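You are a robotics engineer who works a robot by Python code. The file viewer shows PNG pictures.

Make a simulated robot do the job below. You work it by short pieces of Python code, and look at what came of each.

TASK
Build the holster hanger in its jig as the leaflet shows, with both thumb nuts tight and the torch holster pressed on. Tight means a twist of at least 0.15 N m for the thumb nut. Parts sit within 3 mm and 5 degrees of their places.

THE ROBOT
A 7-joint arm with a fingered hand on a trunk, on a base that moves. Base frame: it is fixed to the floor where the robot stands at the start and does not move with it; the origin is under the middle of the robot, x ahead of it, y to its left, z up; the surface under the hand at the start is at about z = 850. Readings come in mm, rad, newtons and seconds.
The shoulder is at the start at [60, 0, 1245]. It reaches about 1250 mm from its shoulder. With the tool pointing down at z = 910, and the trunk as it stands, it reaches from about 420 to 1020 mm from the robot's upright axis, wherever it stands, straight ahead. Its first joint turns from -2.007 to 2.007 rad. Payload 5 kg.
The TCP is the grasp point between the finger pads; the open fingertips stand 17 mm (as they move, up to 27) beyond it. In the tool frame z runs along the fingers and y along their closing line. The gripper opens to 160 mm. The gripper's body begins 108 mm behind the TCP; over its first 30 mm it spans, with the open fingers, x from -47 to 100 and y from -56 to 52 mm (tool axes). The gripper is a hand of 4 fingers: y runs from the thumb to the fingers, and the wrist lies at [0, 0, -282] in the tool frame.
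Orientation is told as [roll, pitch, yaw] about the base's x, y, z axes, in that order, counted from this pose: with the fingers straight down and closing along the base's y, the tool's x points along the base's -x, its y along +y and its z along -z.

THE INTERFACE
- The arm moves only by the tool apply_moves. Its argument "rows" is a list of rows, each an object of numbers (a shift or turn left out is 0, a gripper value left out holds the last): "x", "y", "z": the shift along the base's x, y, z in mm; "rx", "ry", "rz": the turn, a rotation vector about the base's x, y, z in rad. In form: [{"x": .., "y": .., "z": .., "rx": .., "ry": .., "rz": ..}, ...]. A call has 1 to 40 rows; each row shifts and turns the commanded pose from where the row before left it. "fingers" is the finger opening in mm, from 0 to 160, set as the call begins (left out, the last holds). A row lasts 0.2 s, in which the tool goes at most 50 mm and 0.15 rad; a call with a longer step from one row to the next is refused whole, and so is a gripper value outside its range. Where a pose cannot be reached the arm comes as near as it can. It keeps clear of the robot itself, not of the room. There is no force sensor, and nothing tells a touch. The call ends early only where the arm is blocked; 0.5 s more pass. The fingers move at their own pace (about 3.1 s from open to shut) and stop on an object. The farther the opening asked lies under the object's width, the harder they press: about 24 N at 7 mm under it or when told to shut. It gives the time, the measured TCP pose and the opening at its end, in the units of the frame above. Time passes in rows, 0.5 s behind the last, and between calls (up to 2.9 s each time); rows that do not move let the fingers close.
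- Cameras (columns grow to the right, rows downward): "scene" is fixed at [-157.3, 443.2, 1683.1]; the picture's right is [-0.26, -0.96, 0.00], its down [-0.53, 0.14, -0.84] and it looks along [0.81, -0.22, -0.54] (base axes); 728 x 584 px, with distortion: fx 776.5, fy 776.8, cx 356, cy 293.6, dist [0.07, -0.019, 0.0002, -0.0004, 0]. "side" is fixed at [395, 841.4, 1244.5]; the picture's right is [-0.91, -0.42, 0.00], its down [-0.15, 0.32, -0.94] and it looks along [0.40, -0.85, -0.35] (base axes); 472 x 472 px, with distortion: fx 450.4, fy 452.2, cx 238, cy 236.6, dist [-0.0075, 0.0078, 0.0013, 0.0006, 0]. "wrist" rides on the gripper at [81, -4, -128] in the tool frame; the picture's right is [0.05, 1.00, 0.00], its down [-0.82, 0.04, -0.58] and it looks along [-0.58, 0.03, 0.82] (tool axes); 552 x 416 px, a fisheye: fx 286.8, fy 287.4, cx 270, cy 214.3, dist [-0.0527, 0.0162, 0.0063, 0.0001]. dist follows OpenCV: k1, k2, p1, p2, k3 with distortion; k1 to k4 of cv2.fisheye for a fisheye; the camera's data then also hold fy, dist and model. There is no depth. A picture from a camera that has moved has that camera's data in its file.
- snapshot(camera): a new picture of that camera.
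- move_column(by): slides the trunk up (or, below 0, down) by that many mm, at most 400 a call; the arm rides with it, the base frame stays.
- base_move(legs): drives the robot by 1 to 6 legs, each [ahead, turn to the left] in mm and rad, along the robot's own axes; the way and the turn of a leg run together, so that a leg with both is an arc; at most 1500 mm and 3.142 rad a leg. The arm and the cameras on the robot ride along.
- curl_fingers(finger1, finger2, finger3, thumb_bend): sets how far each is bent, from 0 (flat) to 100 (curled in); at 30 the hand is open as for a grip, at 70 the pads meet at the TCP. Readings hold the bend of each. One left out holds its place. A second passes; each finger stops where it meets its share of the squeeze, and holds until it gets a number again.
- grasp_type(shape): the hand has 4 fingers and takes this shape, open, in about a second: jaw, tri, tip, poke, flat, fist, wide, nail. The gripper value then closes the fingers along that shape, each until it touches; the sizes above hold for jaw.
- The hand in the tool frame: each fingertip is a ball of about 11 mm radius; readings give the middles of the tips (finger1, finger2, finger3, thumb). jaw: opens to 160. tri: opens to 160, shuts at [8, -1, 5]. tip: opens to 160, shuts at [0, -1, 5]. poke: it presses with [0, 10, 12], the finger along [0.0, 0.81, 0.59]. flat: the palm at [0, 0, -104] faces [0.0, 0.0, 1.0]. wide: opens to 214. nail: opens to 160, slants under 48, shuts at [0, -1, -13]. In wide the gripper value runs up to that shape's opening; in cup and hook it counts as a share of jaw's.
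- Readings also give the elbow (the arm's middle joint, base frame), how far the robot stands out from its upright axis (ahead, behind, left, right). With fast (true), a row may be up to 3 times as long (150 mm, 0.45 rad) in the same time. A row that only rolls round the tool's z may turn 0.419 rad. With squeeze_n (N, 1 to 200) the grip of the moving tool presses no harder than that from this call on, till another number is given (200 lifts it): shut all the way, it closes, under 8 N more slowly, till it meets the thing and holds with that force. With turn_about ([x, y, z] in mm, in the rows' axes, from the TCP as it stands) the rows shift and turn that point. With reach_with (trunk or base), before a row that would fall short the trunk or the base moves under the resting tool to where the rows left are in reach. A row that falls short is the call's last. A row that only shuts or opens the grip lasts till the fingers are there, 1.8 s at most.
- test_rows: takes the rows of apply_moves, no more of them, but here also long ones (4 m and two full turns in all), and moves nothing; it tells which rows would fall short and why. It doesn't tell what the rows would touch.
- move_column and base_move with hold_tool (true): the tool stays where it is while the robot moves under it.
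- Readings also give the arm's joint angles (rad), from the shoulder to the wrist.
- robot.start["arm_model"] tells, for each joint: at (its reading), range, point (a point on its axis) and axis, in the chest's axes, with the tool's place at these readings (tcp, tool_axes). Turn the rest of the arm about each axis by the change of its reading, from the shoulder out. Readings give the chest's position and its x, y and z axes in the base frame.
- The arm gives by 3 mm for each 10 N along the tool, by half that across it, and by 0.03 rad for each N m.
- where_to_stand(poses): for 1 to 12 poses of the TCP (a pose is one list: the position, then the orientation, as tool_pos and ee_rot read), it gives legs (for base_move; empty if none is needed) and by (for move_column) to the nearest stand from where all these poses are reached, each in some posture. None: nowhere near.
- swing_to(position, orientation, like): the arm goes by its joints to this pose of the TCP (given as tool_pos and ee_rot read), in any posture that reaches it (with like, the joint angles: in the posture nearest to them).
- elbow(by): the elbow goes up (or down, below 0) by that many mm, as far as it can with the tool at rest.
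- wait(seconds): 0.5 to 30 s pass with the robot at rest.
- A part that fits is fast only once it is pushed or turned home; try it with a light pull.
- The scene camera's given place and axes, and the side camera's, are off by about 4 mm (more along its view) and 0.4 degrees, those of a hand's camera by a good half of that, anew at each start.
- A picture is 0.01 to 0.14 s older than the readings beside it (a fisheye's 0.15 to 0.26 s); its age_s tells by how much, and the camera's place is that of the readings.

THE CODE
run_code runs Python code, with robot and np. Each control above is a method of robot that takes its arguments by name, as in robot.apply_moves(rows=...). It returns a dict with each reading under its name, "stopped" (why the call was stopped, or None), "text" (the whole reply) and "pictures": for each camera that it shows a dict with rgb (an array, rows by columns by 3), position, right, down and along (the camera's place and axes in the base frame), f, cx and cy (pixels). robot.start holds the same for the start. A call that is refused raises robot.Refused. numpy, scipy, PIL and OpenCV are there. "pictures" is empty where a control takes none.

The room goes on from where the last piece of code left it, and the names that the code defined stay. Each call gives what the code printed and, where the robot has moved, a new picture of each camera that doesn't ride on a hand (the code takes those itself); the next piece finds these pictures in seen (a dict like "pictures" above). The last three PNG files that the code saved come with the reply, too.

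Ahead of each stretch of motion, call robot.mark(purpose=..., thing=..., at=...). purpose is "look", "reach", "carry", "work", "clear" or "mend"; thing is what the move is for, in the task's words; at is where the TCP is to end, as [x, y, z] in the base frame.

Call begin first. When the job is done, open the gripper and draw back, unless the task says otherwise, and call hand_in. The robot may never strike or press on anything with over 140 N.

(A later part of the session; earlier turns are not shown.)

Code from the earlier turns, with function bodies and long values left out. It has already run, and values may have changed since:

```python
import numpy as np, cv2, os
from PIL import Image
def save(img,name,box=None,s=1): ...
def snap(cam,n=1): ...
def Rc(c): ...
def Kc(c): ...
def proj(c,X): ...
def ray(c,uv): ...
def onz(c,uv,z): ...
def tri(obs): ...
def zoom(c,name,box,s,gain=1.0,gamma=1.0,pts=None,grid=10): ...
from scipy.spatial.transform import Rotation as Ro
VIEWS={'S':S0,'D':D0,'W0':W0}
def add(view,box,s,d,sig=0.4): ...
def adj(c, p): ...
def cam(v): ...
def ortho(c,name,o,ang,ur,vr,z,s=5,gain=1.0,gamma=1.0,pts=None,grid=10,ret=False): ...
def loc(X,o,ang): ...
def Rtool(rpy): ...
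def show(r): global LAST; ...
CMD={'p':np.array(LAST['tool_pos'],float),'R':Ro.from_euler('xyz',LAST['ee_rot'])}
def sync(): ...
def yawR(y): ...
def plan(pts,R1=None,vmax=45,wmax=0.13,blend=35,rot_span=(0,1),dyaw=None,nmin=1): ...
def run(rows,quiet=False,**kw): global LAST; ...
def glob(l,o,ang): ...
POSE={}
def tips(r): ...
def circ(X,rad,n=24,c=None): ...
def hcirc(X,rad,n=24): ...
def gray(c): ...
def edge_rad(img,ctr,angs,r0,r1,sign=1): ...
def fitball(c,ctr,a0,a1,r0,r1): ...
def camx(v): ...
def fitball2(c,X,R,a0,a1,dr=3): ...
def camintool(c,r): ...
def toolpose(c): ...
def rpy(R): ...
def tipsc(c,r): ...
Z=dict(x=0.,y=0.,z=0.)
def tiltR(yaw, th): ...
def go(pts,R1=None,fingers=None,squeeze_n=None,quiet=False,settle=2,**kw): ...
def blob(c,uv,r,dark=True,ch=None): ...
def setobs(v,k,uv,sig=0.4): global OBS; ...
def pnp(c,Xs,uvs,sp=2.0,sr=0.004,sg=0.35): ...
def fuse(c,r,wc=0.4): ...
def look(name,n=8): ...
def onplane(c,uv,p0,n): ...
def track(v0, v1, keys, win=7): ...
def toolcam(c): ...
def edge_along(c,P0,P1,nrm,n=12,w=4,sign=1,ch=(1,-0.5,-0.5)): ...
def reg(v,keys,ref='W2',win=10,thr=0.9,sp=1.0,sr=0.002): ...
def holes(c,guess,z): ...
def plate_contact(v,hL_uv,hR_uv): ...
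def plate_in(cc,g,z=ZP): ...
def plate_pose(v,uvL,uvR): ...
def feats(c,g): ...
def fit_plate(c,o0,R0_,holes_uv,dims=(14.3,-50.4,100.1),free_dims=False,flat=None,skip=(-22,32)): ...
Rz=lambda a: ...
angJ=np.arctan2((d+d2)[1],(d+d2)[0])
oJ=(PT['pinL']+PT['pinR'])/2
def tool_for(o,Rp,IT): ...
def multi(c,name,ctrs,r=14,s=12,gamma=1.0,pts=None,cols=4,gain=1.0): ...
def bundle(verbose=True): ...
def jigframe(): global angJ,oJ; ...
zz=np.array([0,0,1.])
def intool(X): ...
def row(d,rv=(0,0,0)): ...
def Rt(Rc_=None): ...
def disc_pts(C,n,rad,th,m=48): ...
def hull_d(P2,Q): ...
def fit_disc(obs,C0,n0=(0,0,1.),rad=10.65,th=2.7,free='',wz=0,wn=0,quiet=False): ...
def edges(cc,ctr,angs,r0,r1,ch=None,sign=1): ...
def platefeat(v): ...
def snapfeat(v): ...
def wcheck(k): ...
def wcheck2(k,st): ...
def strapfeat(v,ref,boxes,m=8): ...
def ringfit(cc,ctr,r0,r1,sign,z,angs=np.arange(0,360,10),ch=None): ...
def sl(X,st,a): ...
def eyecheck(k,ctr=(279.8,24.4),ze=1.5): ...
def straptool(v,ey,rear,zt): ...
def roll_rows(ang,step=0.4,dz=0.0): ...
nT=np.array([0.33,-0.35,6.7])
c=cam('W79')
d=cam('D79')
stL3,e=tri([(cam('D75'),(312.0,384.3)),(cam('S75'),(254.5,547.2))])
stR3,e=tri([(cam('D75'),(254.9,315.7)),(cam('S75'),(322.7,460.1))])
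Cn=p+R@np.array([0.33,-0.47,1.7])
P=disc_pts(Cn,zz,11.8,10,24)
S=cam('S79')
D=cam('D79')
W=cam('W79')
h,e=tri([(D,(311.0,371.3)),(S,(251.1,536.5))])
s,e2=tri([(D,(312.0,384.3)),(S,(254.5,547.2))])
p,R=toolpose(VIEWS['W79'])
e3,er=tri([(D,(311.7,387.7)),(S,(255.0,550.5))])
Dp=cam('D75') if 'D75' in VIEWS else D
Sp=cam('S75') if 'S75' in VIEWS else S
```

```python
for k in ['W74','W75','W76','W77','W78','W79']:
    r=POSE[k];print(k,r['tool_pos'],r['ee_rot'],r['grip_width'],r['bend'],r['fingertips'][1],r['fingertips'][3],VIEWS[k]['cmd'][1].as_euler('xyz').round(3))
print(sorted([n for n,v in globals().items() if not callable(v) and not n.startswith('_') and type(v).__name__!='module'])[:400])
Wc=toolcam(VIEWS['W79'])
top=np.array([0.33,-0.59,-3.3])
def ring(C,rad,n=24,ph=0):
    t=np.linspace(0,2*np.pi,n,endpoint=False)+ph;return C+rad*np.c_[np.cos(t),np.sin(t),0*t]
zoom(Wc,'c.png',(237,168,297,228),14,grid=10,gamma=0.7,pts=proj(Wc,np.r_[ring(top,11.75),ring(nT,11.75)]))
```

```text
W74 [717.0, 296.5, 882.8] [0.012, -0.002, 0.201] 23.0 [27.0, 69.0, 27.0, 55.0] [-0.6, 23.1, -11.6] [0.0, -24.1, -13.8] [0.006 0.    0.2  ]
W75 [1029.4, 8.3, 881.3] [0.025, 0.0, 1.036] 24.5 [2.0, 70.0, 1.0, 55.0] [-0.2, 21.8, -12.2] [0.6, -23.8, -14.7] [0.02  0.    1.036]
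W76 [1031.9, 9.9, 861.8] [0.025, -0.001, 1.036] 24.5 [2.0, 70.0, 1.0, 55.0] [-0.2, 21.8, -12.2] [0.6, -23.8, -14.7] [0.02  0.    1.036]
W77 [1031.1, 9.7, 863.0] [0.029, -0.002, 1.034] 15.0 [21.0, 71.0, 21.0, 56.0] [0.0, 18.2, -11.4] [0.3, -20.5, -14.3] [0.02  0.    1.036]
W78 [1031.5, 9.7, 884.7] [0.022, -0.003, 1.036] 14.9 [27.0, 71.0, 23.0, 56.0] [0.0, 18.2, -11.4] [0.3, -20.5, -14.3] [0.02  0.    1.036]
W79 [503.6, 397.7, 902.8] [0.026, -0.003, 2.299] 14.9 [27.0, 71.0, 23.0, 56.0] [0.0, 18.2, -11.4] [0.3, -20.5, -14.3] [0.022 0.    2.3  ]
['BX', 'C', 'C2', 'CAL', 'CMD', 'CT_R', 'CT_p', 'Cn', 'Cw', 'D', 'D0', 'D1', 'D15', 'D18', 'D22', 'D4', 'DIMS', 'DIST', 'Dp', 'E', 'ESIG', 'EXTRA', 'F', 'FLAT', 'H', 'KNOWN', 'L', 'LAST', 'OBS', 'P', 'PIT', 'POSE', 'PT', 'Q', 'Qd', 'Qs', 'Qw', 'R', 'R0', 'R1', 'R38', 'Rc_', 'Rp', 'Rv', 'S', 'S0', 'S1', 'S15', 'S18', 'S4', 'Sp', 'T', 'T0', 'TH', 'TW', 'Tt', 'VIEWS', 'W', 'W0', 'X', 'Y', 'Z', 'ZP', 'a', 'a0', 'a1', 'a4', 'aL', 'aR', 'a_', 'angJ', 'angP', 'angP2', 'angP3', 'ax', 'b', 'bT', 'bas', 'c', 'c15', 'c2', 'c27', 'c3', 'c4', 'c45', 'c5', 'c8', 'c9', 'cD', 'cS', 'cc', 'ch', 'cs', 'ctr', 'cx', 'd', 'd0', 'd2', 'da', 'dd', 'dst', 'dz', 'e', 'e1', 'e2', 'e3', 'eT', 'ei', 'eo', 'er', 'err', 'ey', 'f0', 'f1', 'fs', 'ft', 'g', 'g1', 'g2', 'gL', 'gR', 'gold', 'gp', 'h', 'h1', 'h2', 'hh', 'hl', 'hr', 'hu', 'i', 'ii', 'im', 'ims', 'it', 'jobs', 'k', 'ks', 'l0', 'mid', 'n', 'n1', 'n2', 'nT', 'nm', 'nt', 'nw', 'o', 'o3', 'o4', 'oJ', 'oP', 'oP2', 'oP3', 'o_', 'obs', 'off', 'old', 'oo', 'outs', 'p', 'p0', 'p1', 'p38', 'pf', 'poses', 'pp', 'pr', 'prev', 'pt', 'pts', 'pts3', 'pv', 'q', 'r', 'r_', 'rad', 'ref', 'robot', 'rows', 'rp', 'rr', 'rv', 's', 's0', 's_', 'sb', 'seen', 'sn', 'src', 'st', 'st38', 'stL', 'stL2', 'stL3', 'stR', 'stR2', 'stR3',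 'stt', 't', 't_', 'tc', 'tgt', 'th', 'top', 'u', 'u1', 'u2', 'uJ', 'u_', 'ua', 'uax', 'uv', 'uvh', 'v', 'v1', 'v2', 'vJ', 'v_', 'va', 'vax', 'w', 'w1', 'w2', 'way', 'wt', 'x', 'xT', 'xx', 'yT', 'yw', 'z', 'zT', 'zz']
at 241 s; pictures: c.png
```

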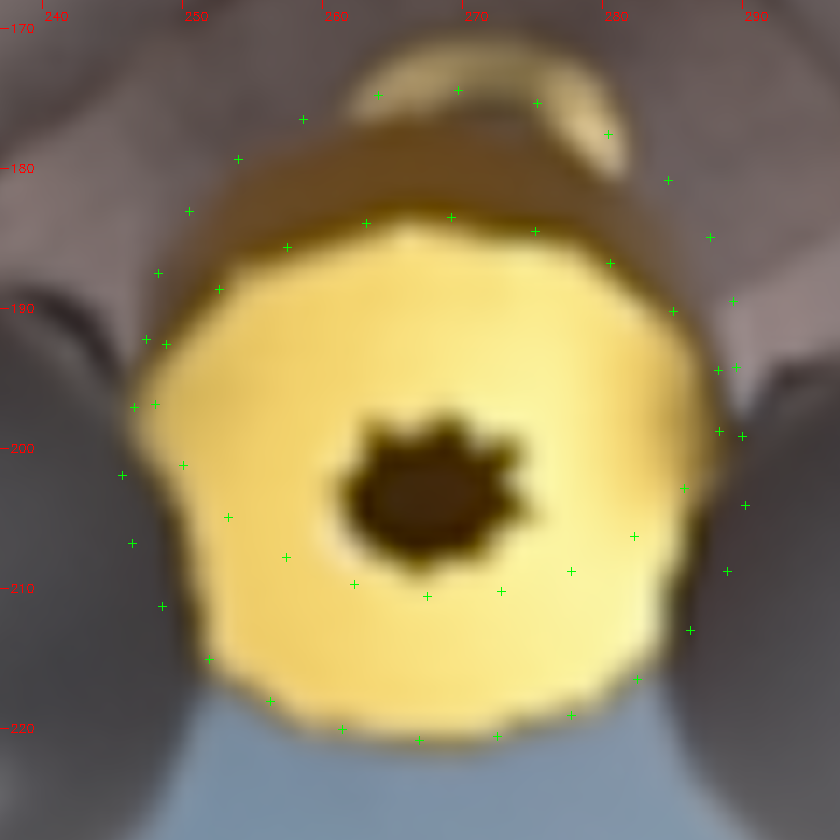

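```python
robot.mark(purpose='carry',thing='thumb nut',at=[502.6,395.0,894])
r=run([row((-1.0,-1.5,-3)),row((-0.5,-0.7,-3)),row((0,0,-1)),dict(Z),dict(Z),dict(Z)])
def fixed(n,k=6):
    for nm,cn in (('D','side'),('S','scene')):
        c=snap(cn,k);c.pop('all');VIEWS[nm+str(n)]=c
    return cam('D'+str(n)),cam('S'+str(n))
look('W80');D,S=fixed(80);W=cam('W80')
zoom(D,'a.png',(285,350,340,405),14,grid=5,gamma=0.8)
zoom(S,'b.png',(222,510,282,570),13,grid=5,gamma=0.8)
zoom(W,'c.png',(222,130,322,230),8,grid=10,gamma=0.8)
```

```text
t 242.2 pos [502.5, 395.2, 896.8] rot [0.026, -0.003, 2.299] w 14.6 stop None
  tips [[30.1, 94.2, 4.7], [0.0, 18.2, -11.4], [-30.0, 99.4, 3.2], [0.3, -20.5, -14.3]] bend [27.0, 72.0, 23.0, 56.0] 
  q [-0.663, 0.949, 0.707, 1.848, -0.899, 0.721, -1.955]
  cmd [502.6 395.  895.1] [0.022 0.    2.3  ] err [-0.1  0.2  1.7]
W80 tool [501.3  395.86 896.85] [ 0.025 -0.004  2.3  ] minus cmd [-1.25  0.89  1.77] cam minus read [-3.    1.64  0.13] [-0.001 -0.002  0.002]
at 242 s; pictures: scene, side, a.png, b.png, c.png
```

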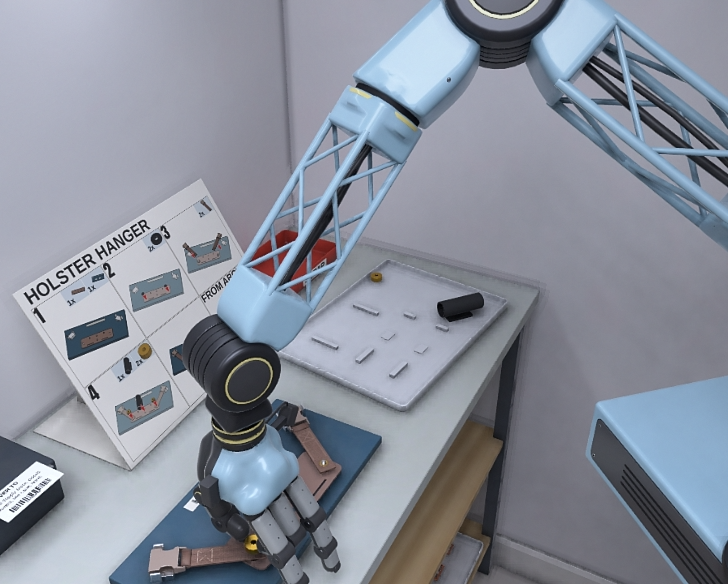

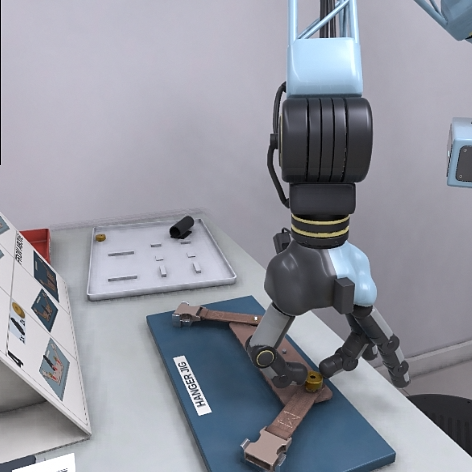

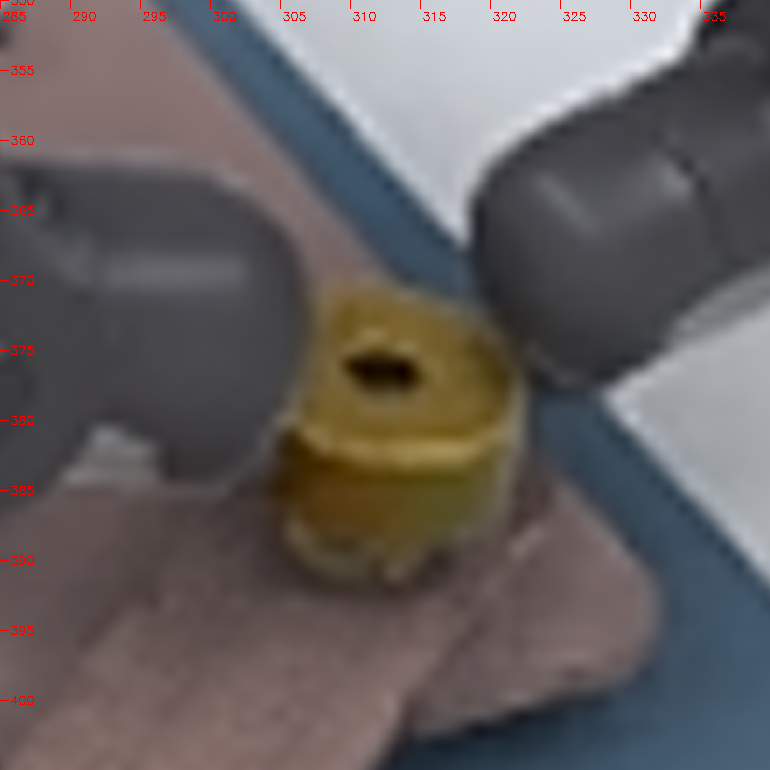

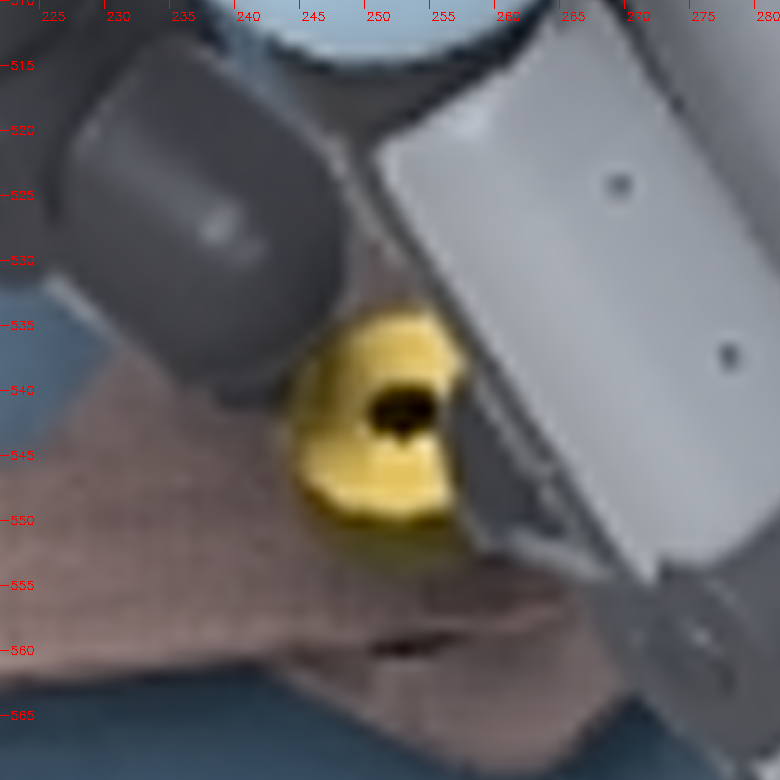

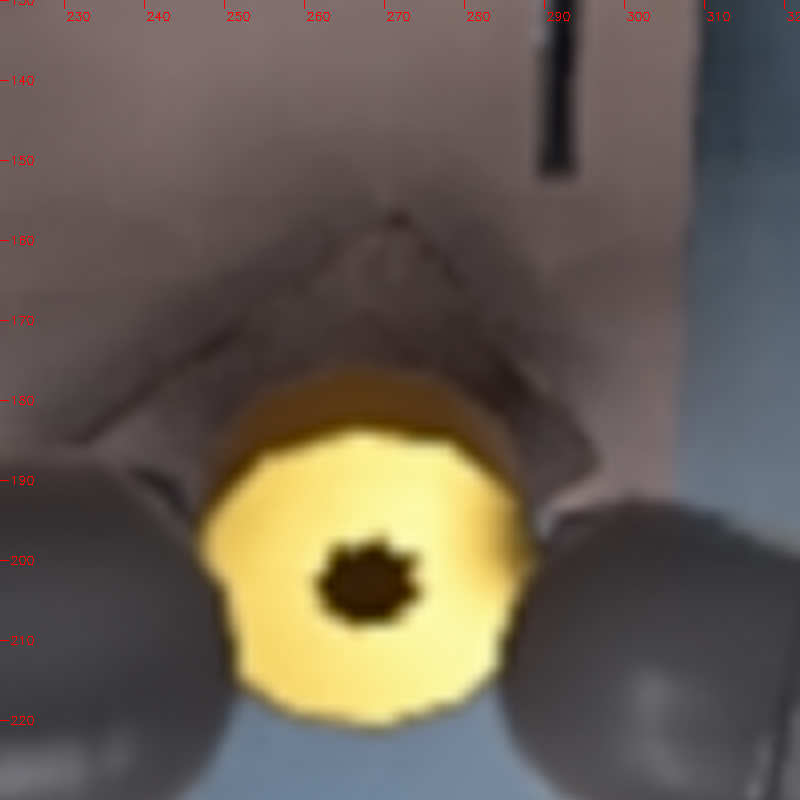

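```python
def holepx(c,uv,r=4): return blob(c,uv,r,dark=True)
for n_,a_,b_ in [(79,(311.0,371.3),(251.1,536.5)),(80,(312.3,376.4),(252.9,541.6))]:
    Dd,Ss=cam('D%d'%n_),cam('S%d'%n_)
    pa,pb=holepx(Dd,a_,4),holepx(Ss,b_,3.5)
    h,e=tri([(Dd,a_),(Ss,b_)]);print(n_,pa,pb,h,e,h-stL3)
    print('  wrist',blob(cam('W%d'%n_),(267.5,203),10))
zoom(cam('D79'),'a.png',(297,360,327,395),24,grid=5,gamma=0.7)
zoom(cam('D80'),'b.png',(297,365,327,400),24,grid=5,gamma=0.7)
```

```text
79 [311.01  371.361] [251.493 536.647] [505.588 398.384 907.39 ] [array([-0.02,  0.02]), array([ 0.01, -0.07])] [ 1.37   2.592 19.627]
  wrist [267.687 203.32 ]
80 [312.322 376.581] [253.178 541.641] [503.929 396.938 899.585] [array([-0.  ,  0.04]), array([ 0.01, -0.1 ])] [-0.289  1.146 11.823]
  wrist [267.863 202.98 ]
at 242 s; pictures: a.png, b.png
```

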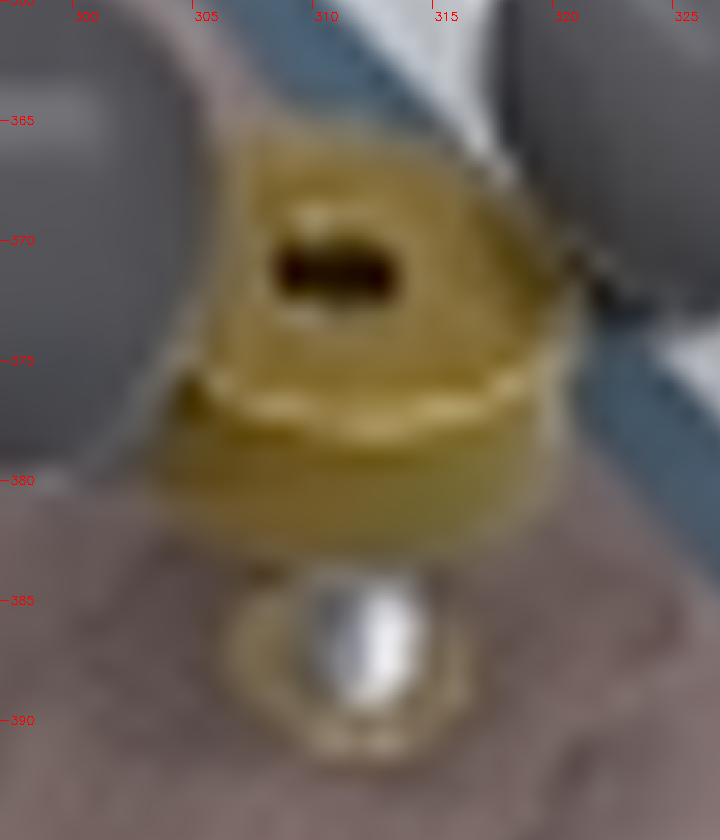

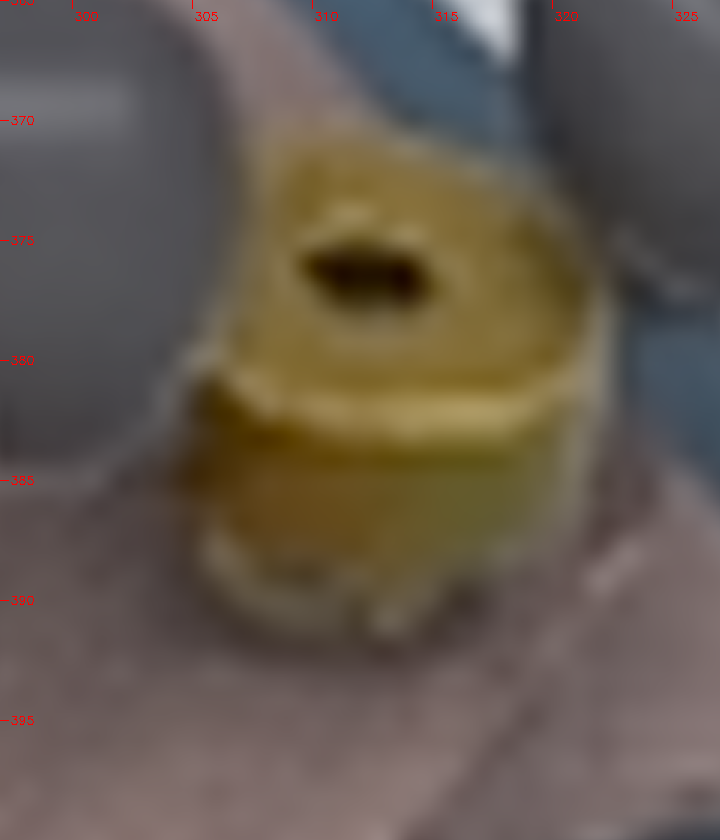

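```python
def pair(cs,name,box,s,gamma=0.8,grid=10,pts=None):
    ims=[]
    for i,c in enumerate(cs):
        zoom(c,'_t.png',box,s,gamma=gamma,grid=grid,pts=None if pts is None else pts[i]);ims.append(np.array(Image.open('_t.png')))
    os.remove('_t.png');Image.fromarray(np.hstack(ims)).save(name)
pair([cam('D79'),cam('D80')],'a.png',(275,360,345,440),8)
pair([cam('S79'),cam('S80')],'b.png',(205,520,285,580),8)
pair([cam('W79'),cam('W80')],'c.png',(190,90,330,230),5)
```

```text
at 242 s; pictures: a.png, b.png, c.png
```

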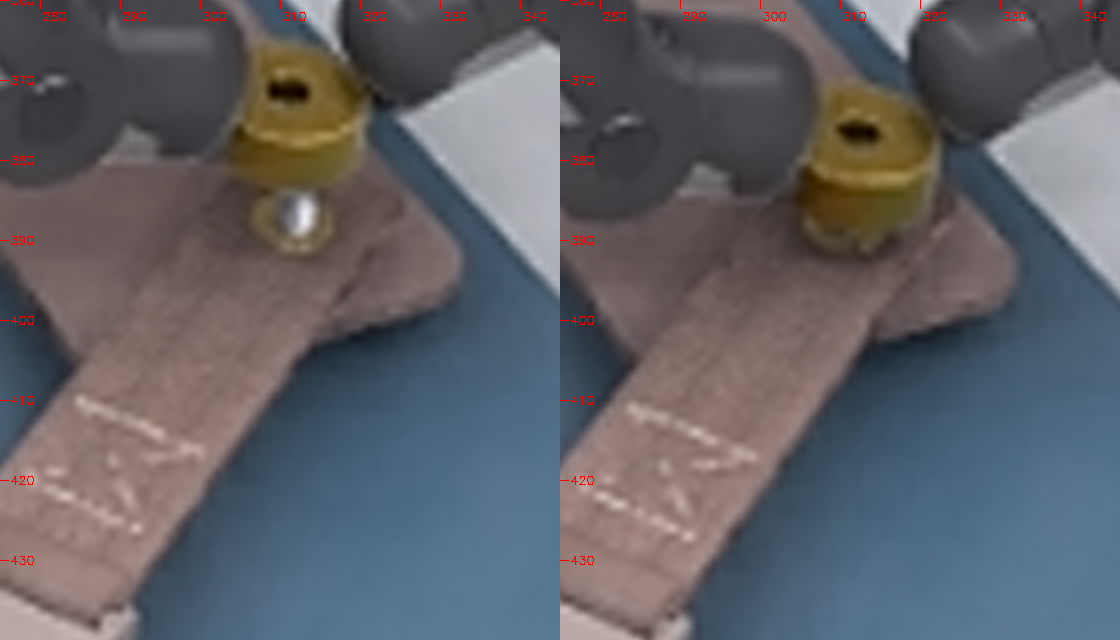

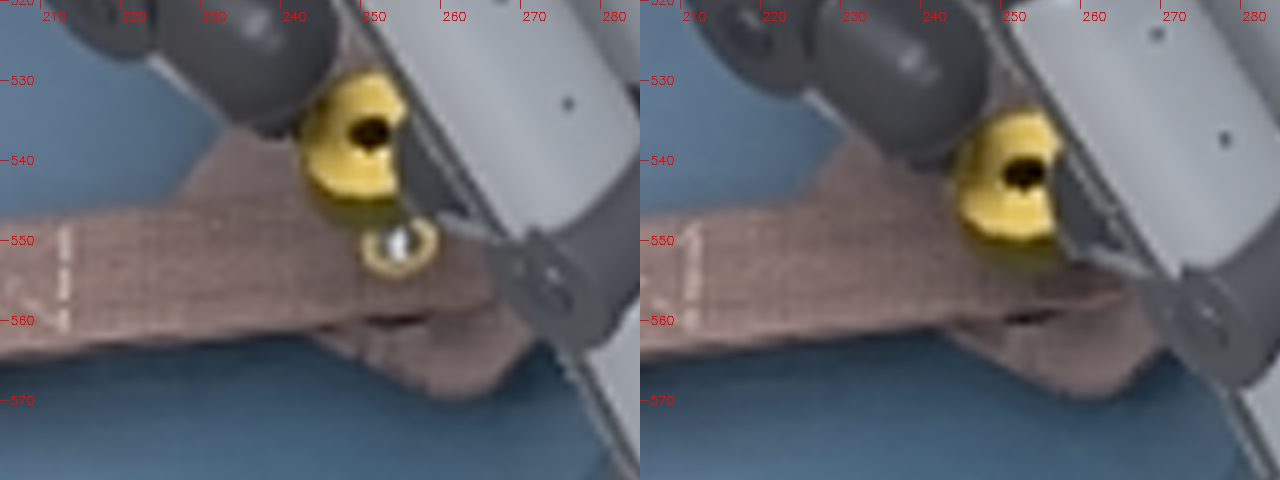

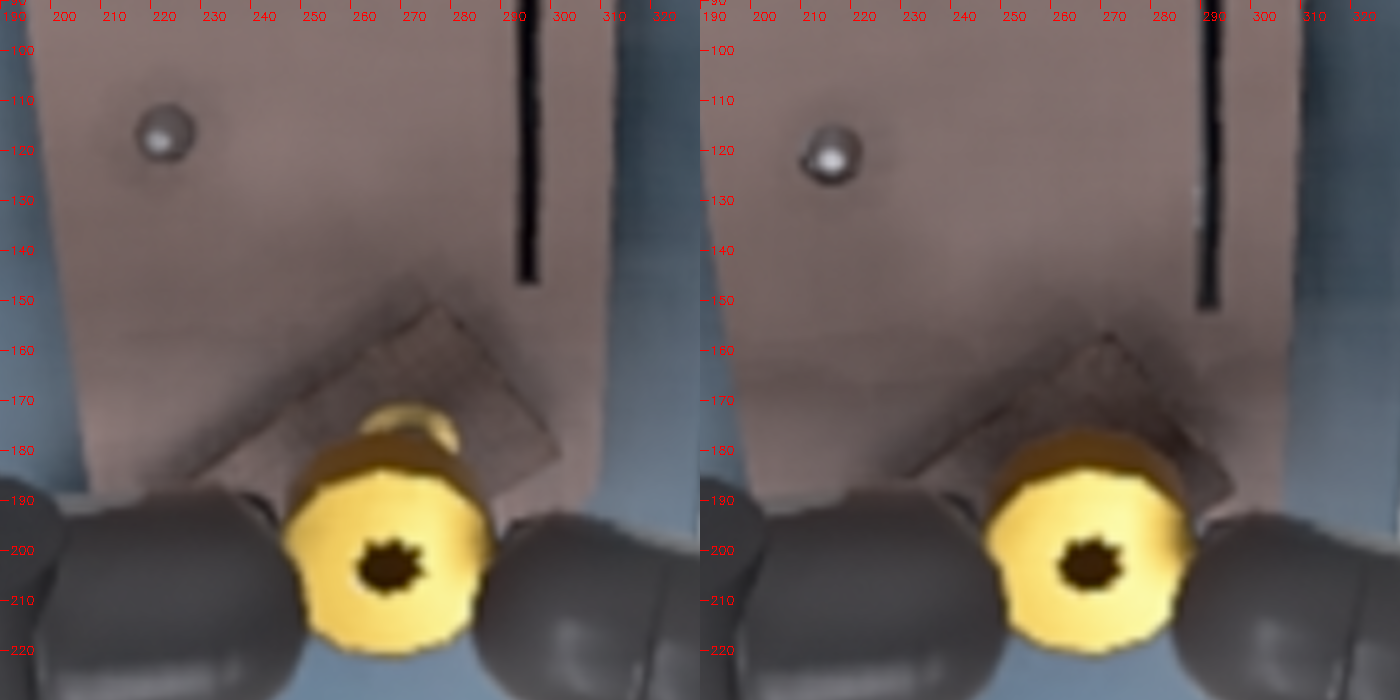

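```python
print(robot.start['arm_model'])
def spin_rows(ang,dz=0.0,step=0.14,off=(0.33,-0.6,0),R=None):
    n=int(np.ceil(abs(ang)/step));R=CMD['R'] if R is None else R;rows=[]
    for i in range(n):
        o0=Rt(R)@np.array(off);R=Ro.from_rotvec([0,0,ang/n])*R;o1=Rt(R)@np.array(off)
        rows.append(row(o0-o1+np.array([0,0,dz/n]),(0,0,ang/n)))
    return rows
robot.mark(purpose='work',thing='thumb nut',at=[502.6,395.0,893])
r=run([row((0,-0.3,-1.0)),row((0,0,-0.8))]+spin_rows(-1.53,dz=-0.4)+[dict(Z)]*2)
look('W81');D,S=fixed(81);W=cam('W81')
pair([cam('D80'),cam('D81')],'a.png',(275,350,345,420),9)
pair([cam('S80'),cam('S81')],'b.png',(215,510,285,580),9)
pair([cam('W80'),cam('W81')],'c.png',(200,130,330,240),5)
```

```text
{'at': [0.18274, 0.55571, 0.26564, 1.75912, -0.18535, 0.8512, -1.40359], 'range': [[-1.95477, 1.95477], [-0.31416, 2.70526], [-2.56563, 2.56563], [0.03491, 2.56563], [-2.86234, 2.86234], [-2.00713, 2.00713], [-3.00197, 3.00197]], 'point': [[59.9, -0.1, -99.9], [59.9, -0.1, 0.1], [137.6, -14.4, 127.3], [355.7, -43.3, 402.2], [494.0, -28.0, 336.9], [726.4, 11.3, 130.5], [726.4, 11.3, 60.5]], 'axis': [[0.0001, 0.0001, -1.0], [0.1818, 0.9833, 0.0001], [0.5187, -0.0959, 0.8495], [-0.044, 0.9894, 0.1386], [0.7416, 0.1253, -0.659], [-0.1666, 0.986, 0.0], [0.0001, 0.0, -1.0]], 'slides': [False, False, False, False, False, False, False], 'tcp': [726.4, 11.3, -151.3], 'tool_axes': [[-1.0, 0.0, -0.0001], [0.0, 1.0, 0.0], [0.0001, 0.0, -1.0]]}
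t 245.3 pos [503.7, 396.3, 895.8] rot [0.028, -0.001, 0.771] w 14.7 stop None
  tips [[30.1, 94.2, 4.7], [-0.1, 18.3, -12.1], [-30.1, 94.1, 3.4], [0.3, -20.5, -14.3]] bend [27.0, 72.0, 26.0, 56.0] 
  q [-0.895, 0.831, 0.374, 1.871, -0.511, 0.52, -0.717]
  cmd [503.  395.5 892.9] [0.022 0.    0.77 ] err [0.7 0.8 2.9]
W81 tool [502.9  396.97 895.99] [ 0.029 -0.001  0.771] minus cmd [-0.14  1.49  3.12] cam minus read [-2.    1.68  0.48] [ 0.002 -0.     0.   ]
at 245 s; pictures: scene, side, a.png, b.png, c.png
```

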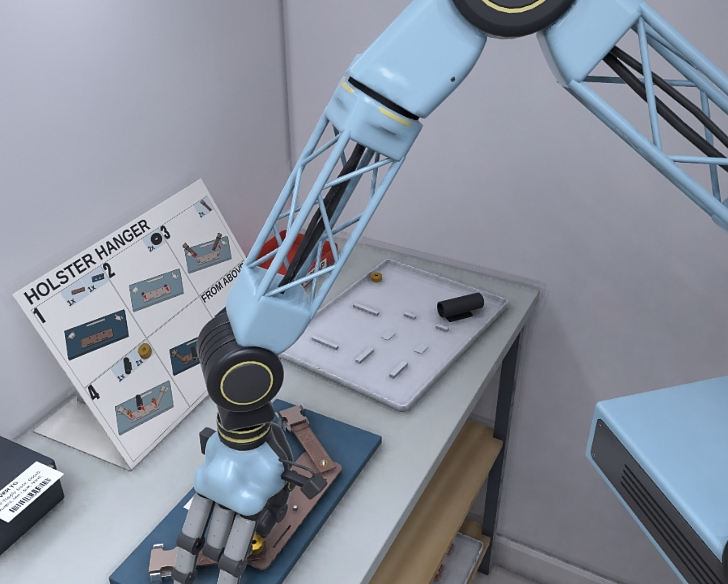

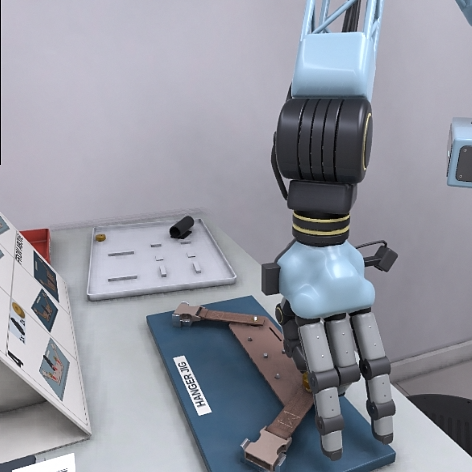

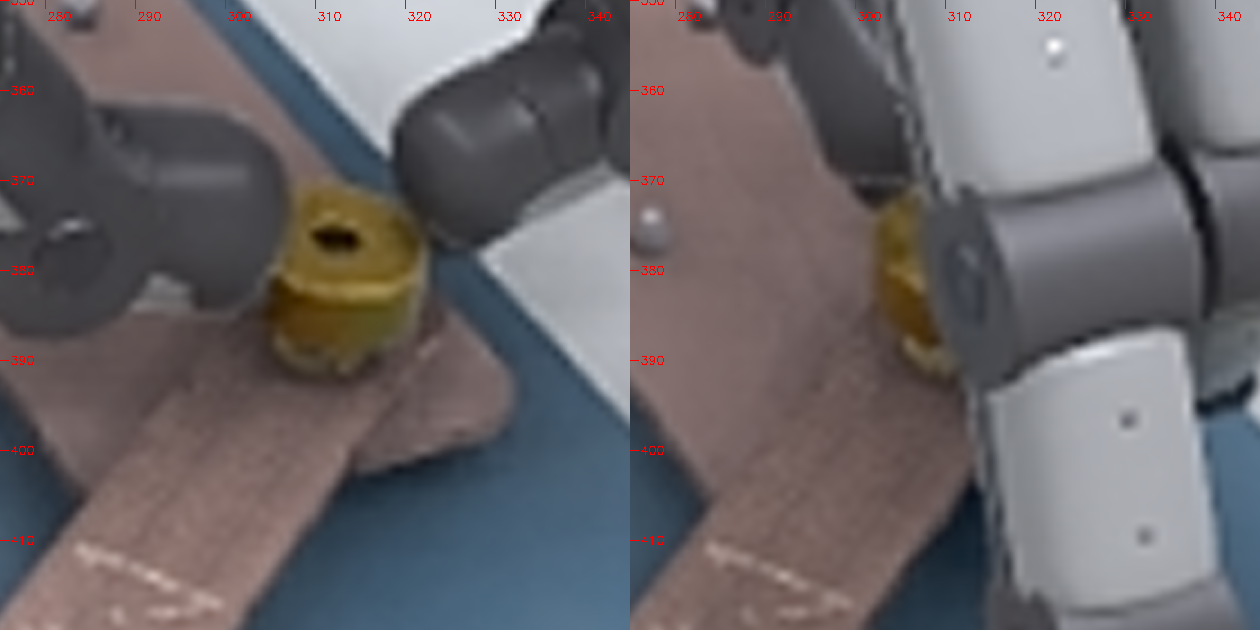

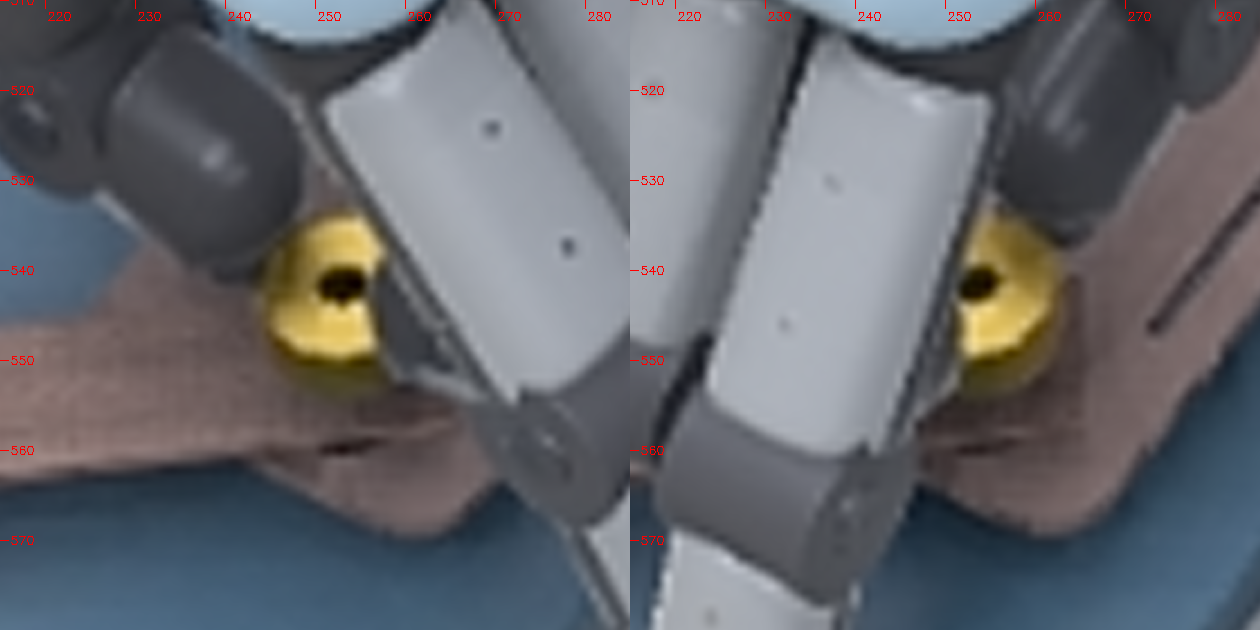

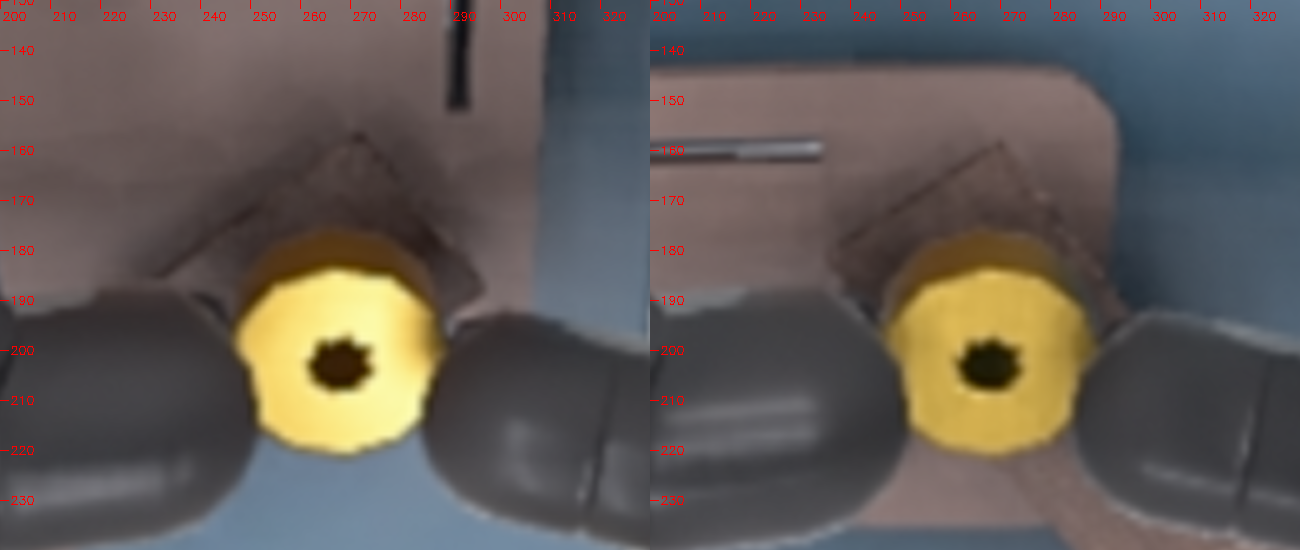

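```python
robot.mark(purpose='work',thing='thumb nut',at=[503.0,395.5,893])
r=robot.curl_fingers(finger1=0,finger3=0);show(r);print(r['text'])
look('W82');D,S=fixed(82)
pair([cam('D81'),cam('D82')],'a.png',(270,330,410,470),5)
pair([cam('W81'),cam('W82')],'c.png',(200,130,330,240),5)
```

```text
t 246.3 pos [503.6, 396.3, 895.8] rot [0.028, -0.001, 0.771] w 117.8 stop None
  tips [[29.9, 107.0, -1.6], [-0.1, 18.3, -12.1], [-30.2, 107.9, -1.9], [0.3, -20.5, -14.3]] bend [17.0, 72.0, 16.0, 56.0] 
  q [-0.895, 0.831, 0.374, 1.871, -0.511, 0.52, -0.717]
clock: 246.3
tool_pos: [503.6, 396.3, 895.8]
ee_rot: [0.028, -0.001, 0.771]
grip_width: 117.8
shape: fingers
bend: [17.0, 72.0, 16.0, 56.0]
fingertips: [[29.9, 107.0, -1.6], [-0.1, 18.3, -12.1], [-30.2, 107.9, -1.9], [0.3, -20.5, -14.3]]
joint angles: [-0.895, 0.831, 0.374, 1.871, -0.511, 0.52, -0.717]
elbow: [505.7, 118.6, 1553.5]
trunk travel left (down, up): [-601.0, 389.0]
robot x, y, heading: [219.2, -200.7, 0.024]
stands out: [380.0, 310.0, 713.0, 350.0]
chest position: [219.4, -204.0, 1245.9]
chest axes: [[0.9998, 0.0204, 0.0], [-0.0204, 0.9998, -0.0002], [0.0, 0.0002, 1.0]]
W82 tool [502.84 396.99 896.  ] [ 0.029 -0.001  0.772] minus cmd [-0.21  1.51  3.12] cam minus read [-1.91  1.72  0.5 ] [ 0.001 -0.001  0.001]
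at 246 s; pictures: scene, side, a.png, c.png
```

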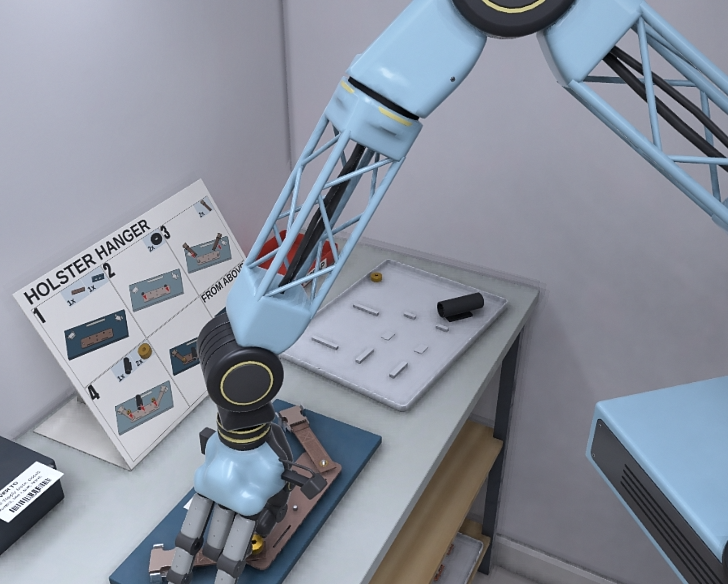

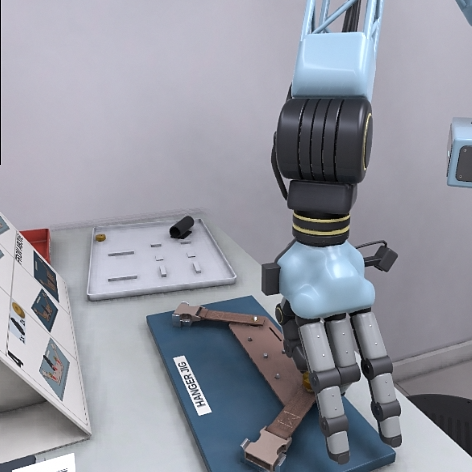

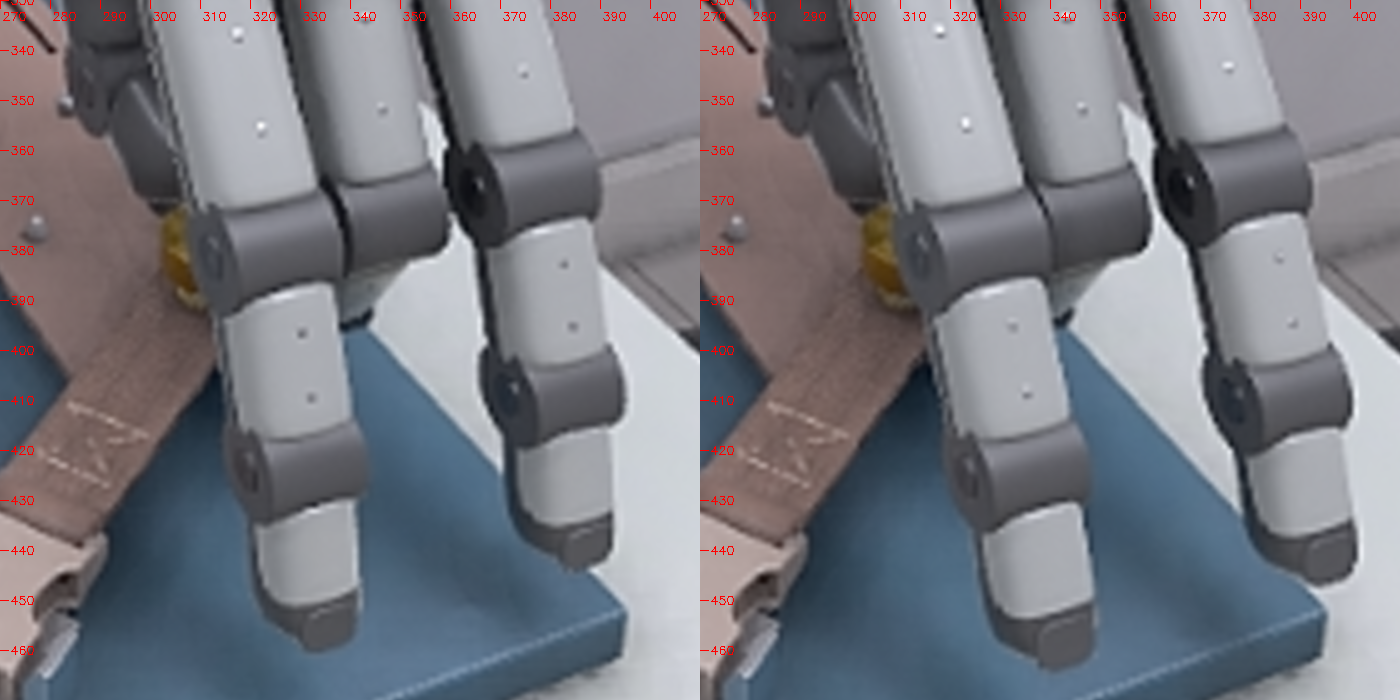

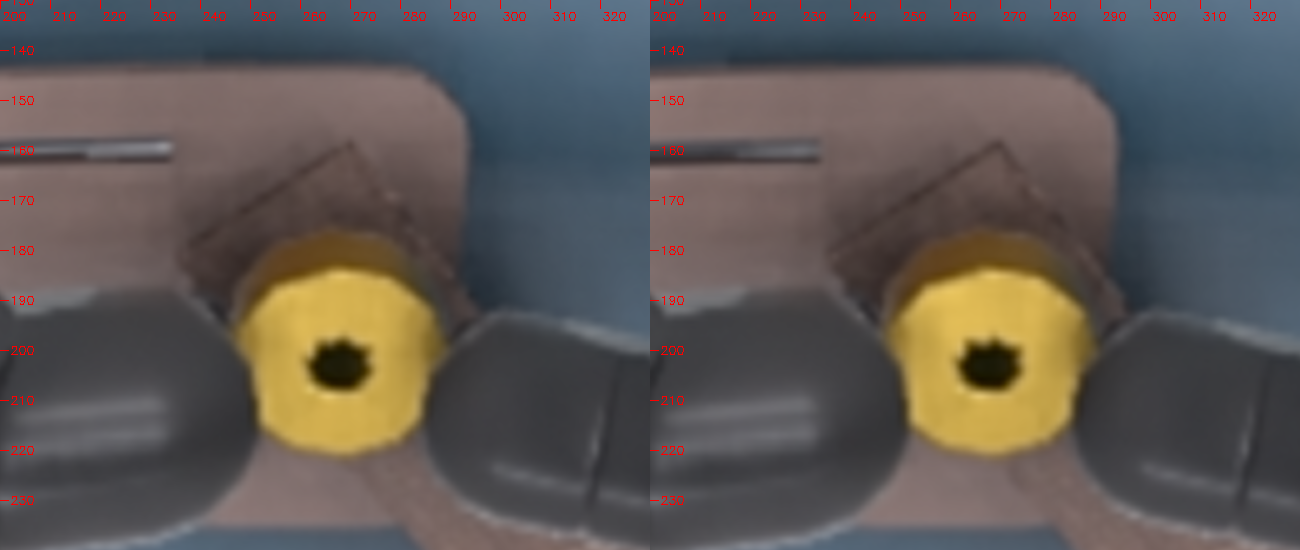

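```python
r=robot.snapshot(camera='side');print(r['text'])
rows=spin_rows(-3.9,dz=-0.8,step=0.14);print(len(rows))
print(robot.test_rows(rows=rows)['text'])
try:
    print(robot.test_rows(rows=roll_rows(-4.4,0.4))['text'])
except Exception as e: print(e)
```

```text
taken
28
every row is in reach
fingertips at the last pose, as now bent (base frame): [[534.0, 288.0, 900.0], [502.0, 377.0, 908.0], [474.0, 287.0, 900.0], [502.0, 416.0, 909.0]]
every row is in reach
fingertips at the last pose, as now bent (base frame): [[479.0, 288.0, 900.0], [494.0, 381.0, 908.0], [425.0, 315.0, 900.0], [513.0, 415.0, 909.0]]
at 246 s; pictures: scene, side
```

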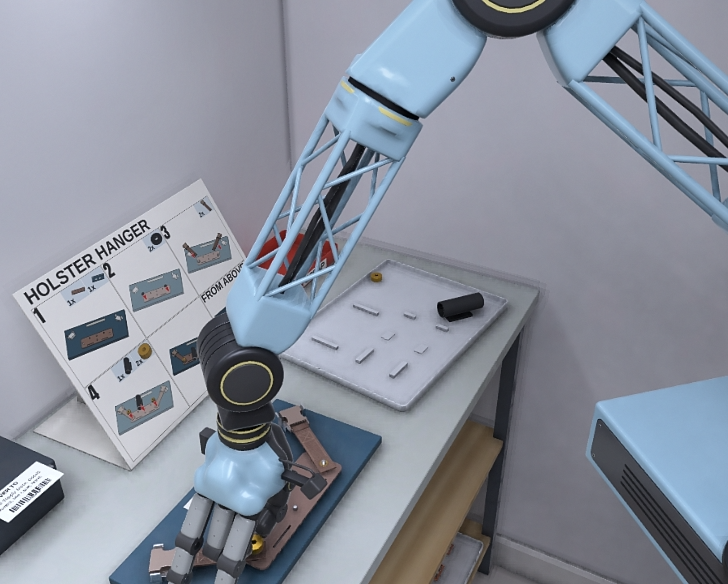

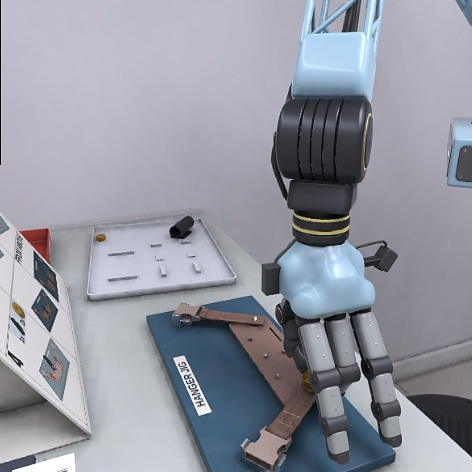

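```python
r=robot.wait(seconds=1.0);show(r)
```

```text
t 247.3 pos [503.6, 396.3, 895.8] rot [0.028, -0.001, 0.771] w 119.6 stop None
  tips [[29.7, 109.4, -3.2], [-0.1, 18.3, -12.1], [-29.5, 110.1, -5.0], [0.3, -20.5, -14.3]] bend [15.0, 72.0, 14.0, 56.0] 
  q [-0.895, 0.831, 0.374, 1.871, -0.511, 0.52, -0.717]
at 247 s; pictures: scene, side
```

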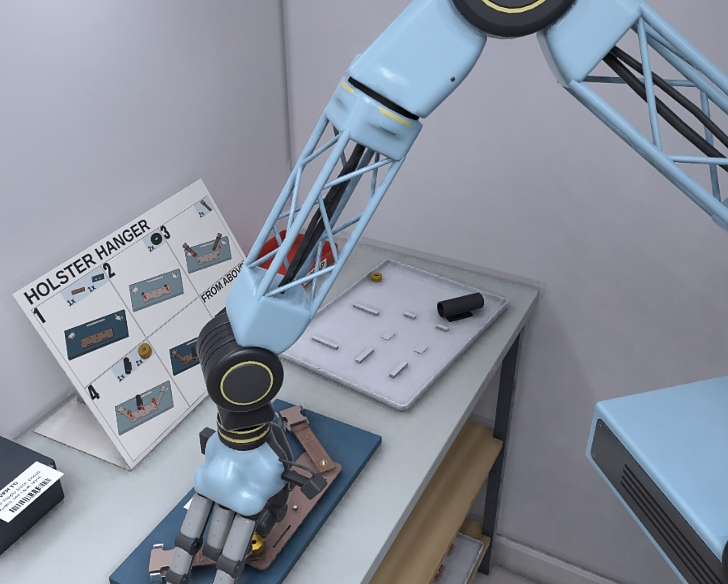

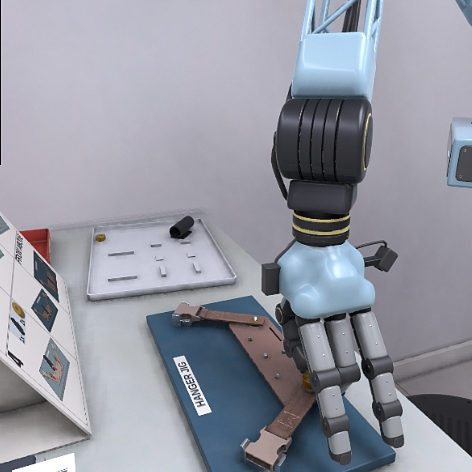

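```python
r=run(spin_rows(-0.2,dz=0,step=0.05)+[dict(Z)]*2,squeeze_n=4);print(r['shape'])
look('W83');pair([cam('W82'),cam('W83')],'c.png',(200,130,330,240),5)
```

```text
t 248.6 pos [500.7, 395.7, 894.9] rot [0.026, -0.005, 0.57] w 124.5 stop None
  tips [[30.3, 114.9, -7.7], [-0.2, 18.2, -10.5], [-29.7, 116.9, -8.2], [0.3, -20.5, -14.3]] bend [10.0, 71.0, 8.0, 57.0] 
  q [-0.939, 0.817, 0.318, 1.878, -0.452, 0.497, -0.56]
  cmd [503.2 395.5 892.9] [0.022 0.    0.57 ] err [-2.5  0.2  2. ]
fingers
W83 tool [501.46 395.73 895.18] [ 0.025 -0.004  0.57 ] minus cmd [-1.72  0.23  2.3 ] cam minus read [1.9  0.08 0.69] [-0.001  0.002 -0.   ]
at 249 s; pictures: scene, side, c.png
```

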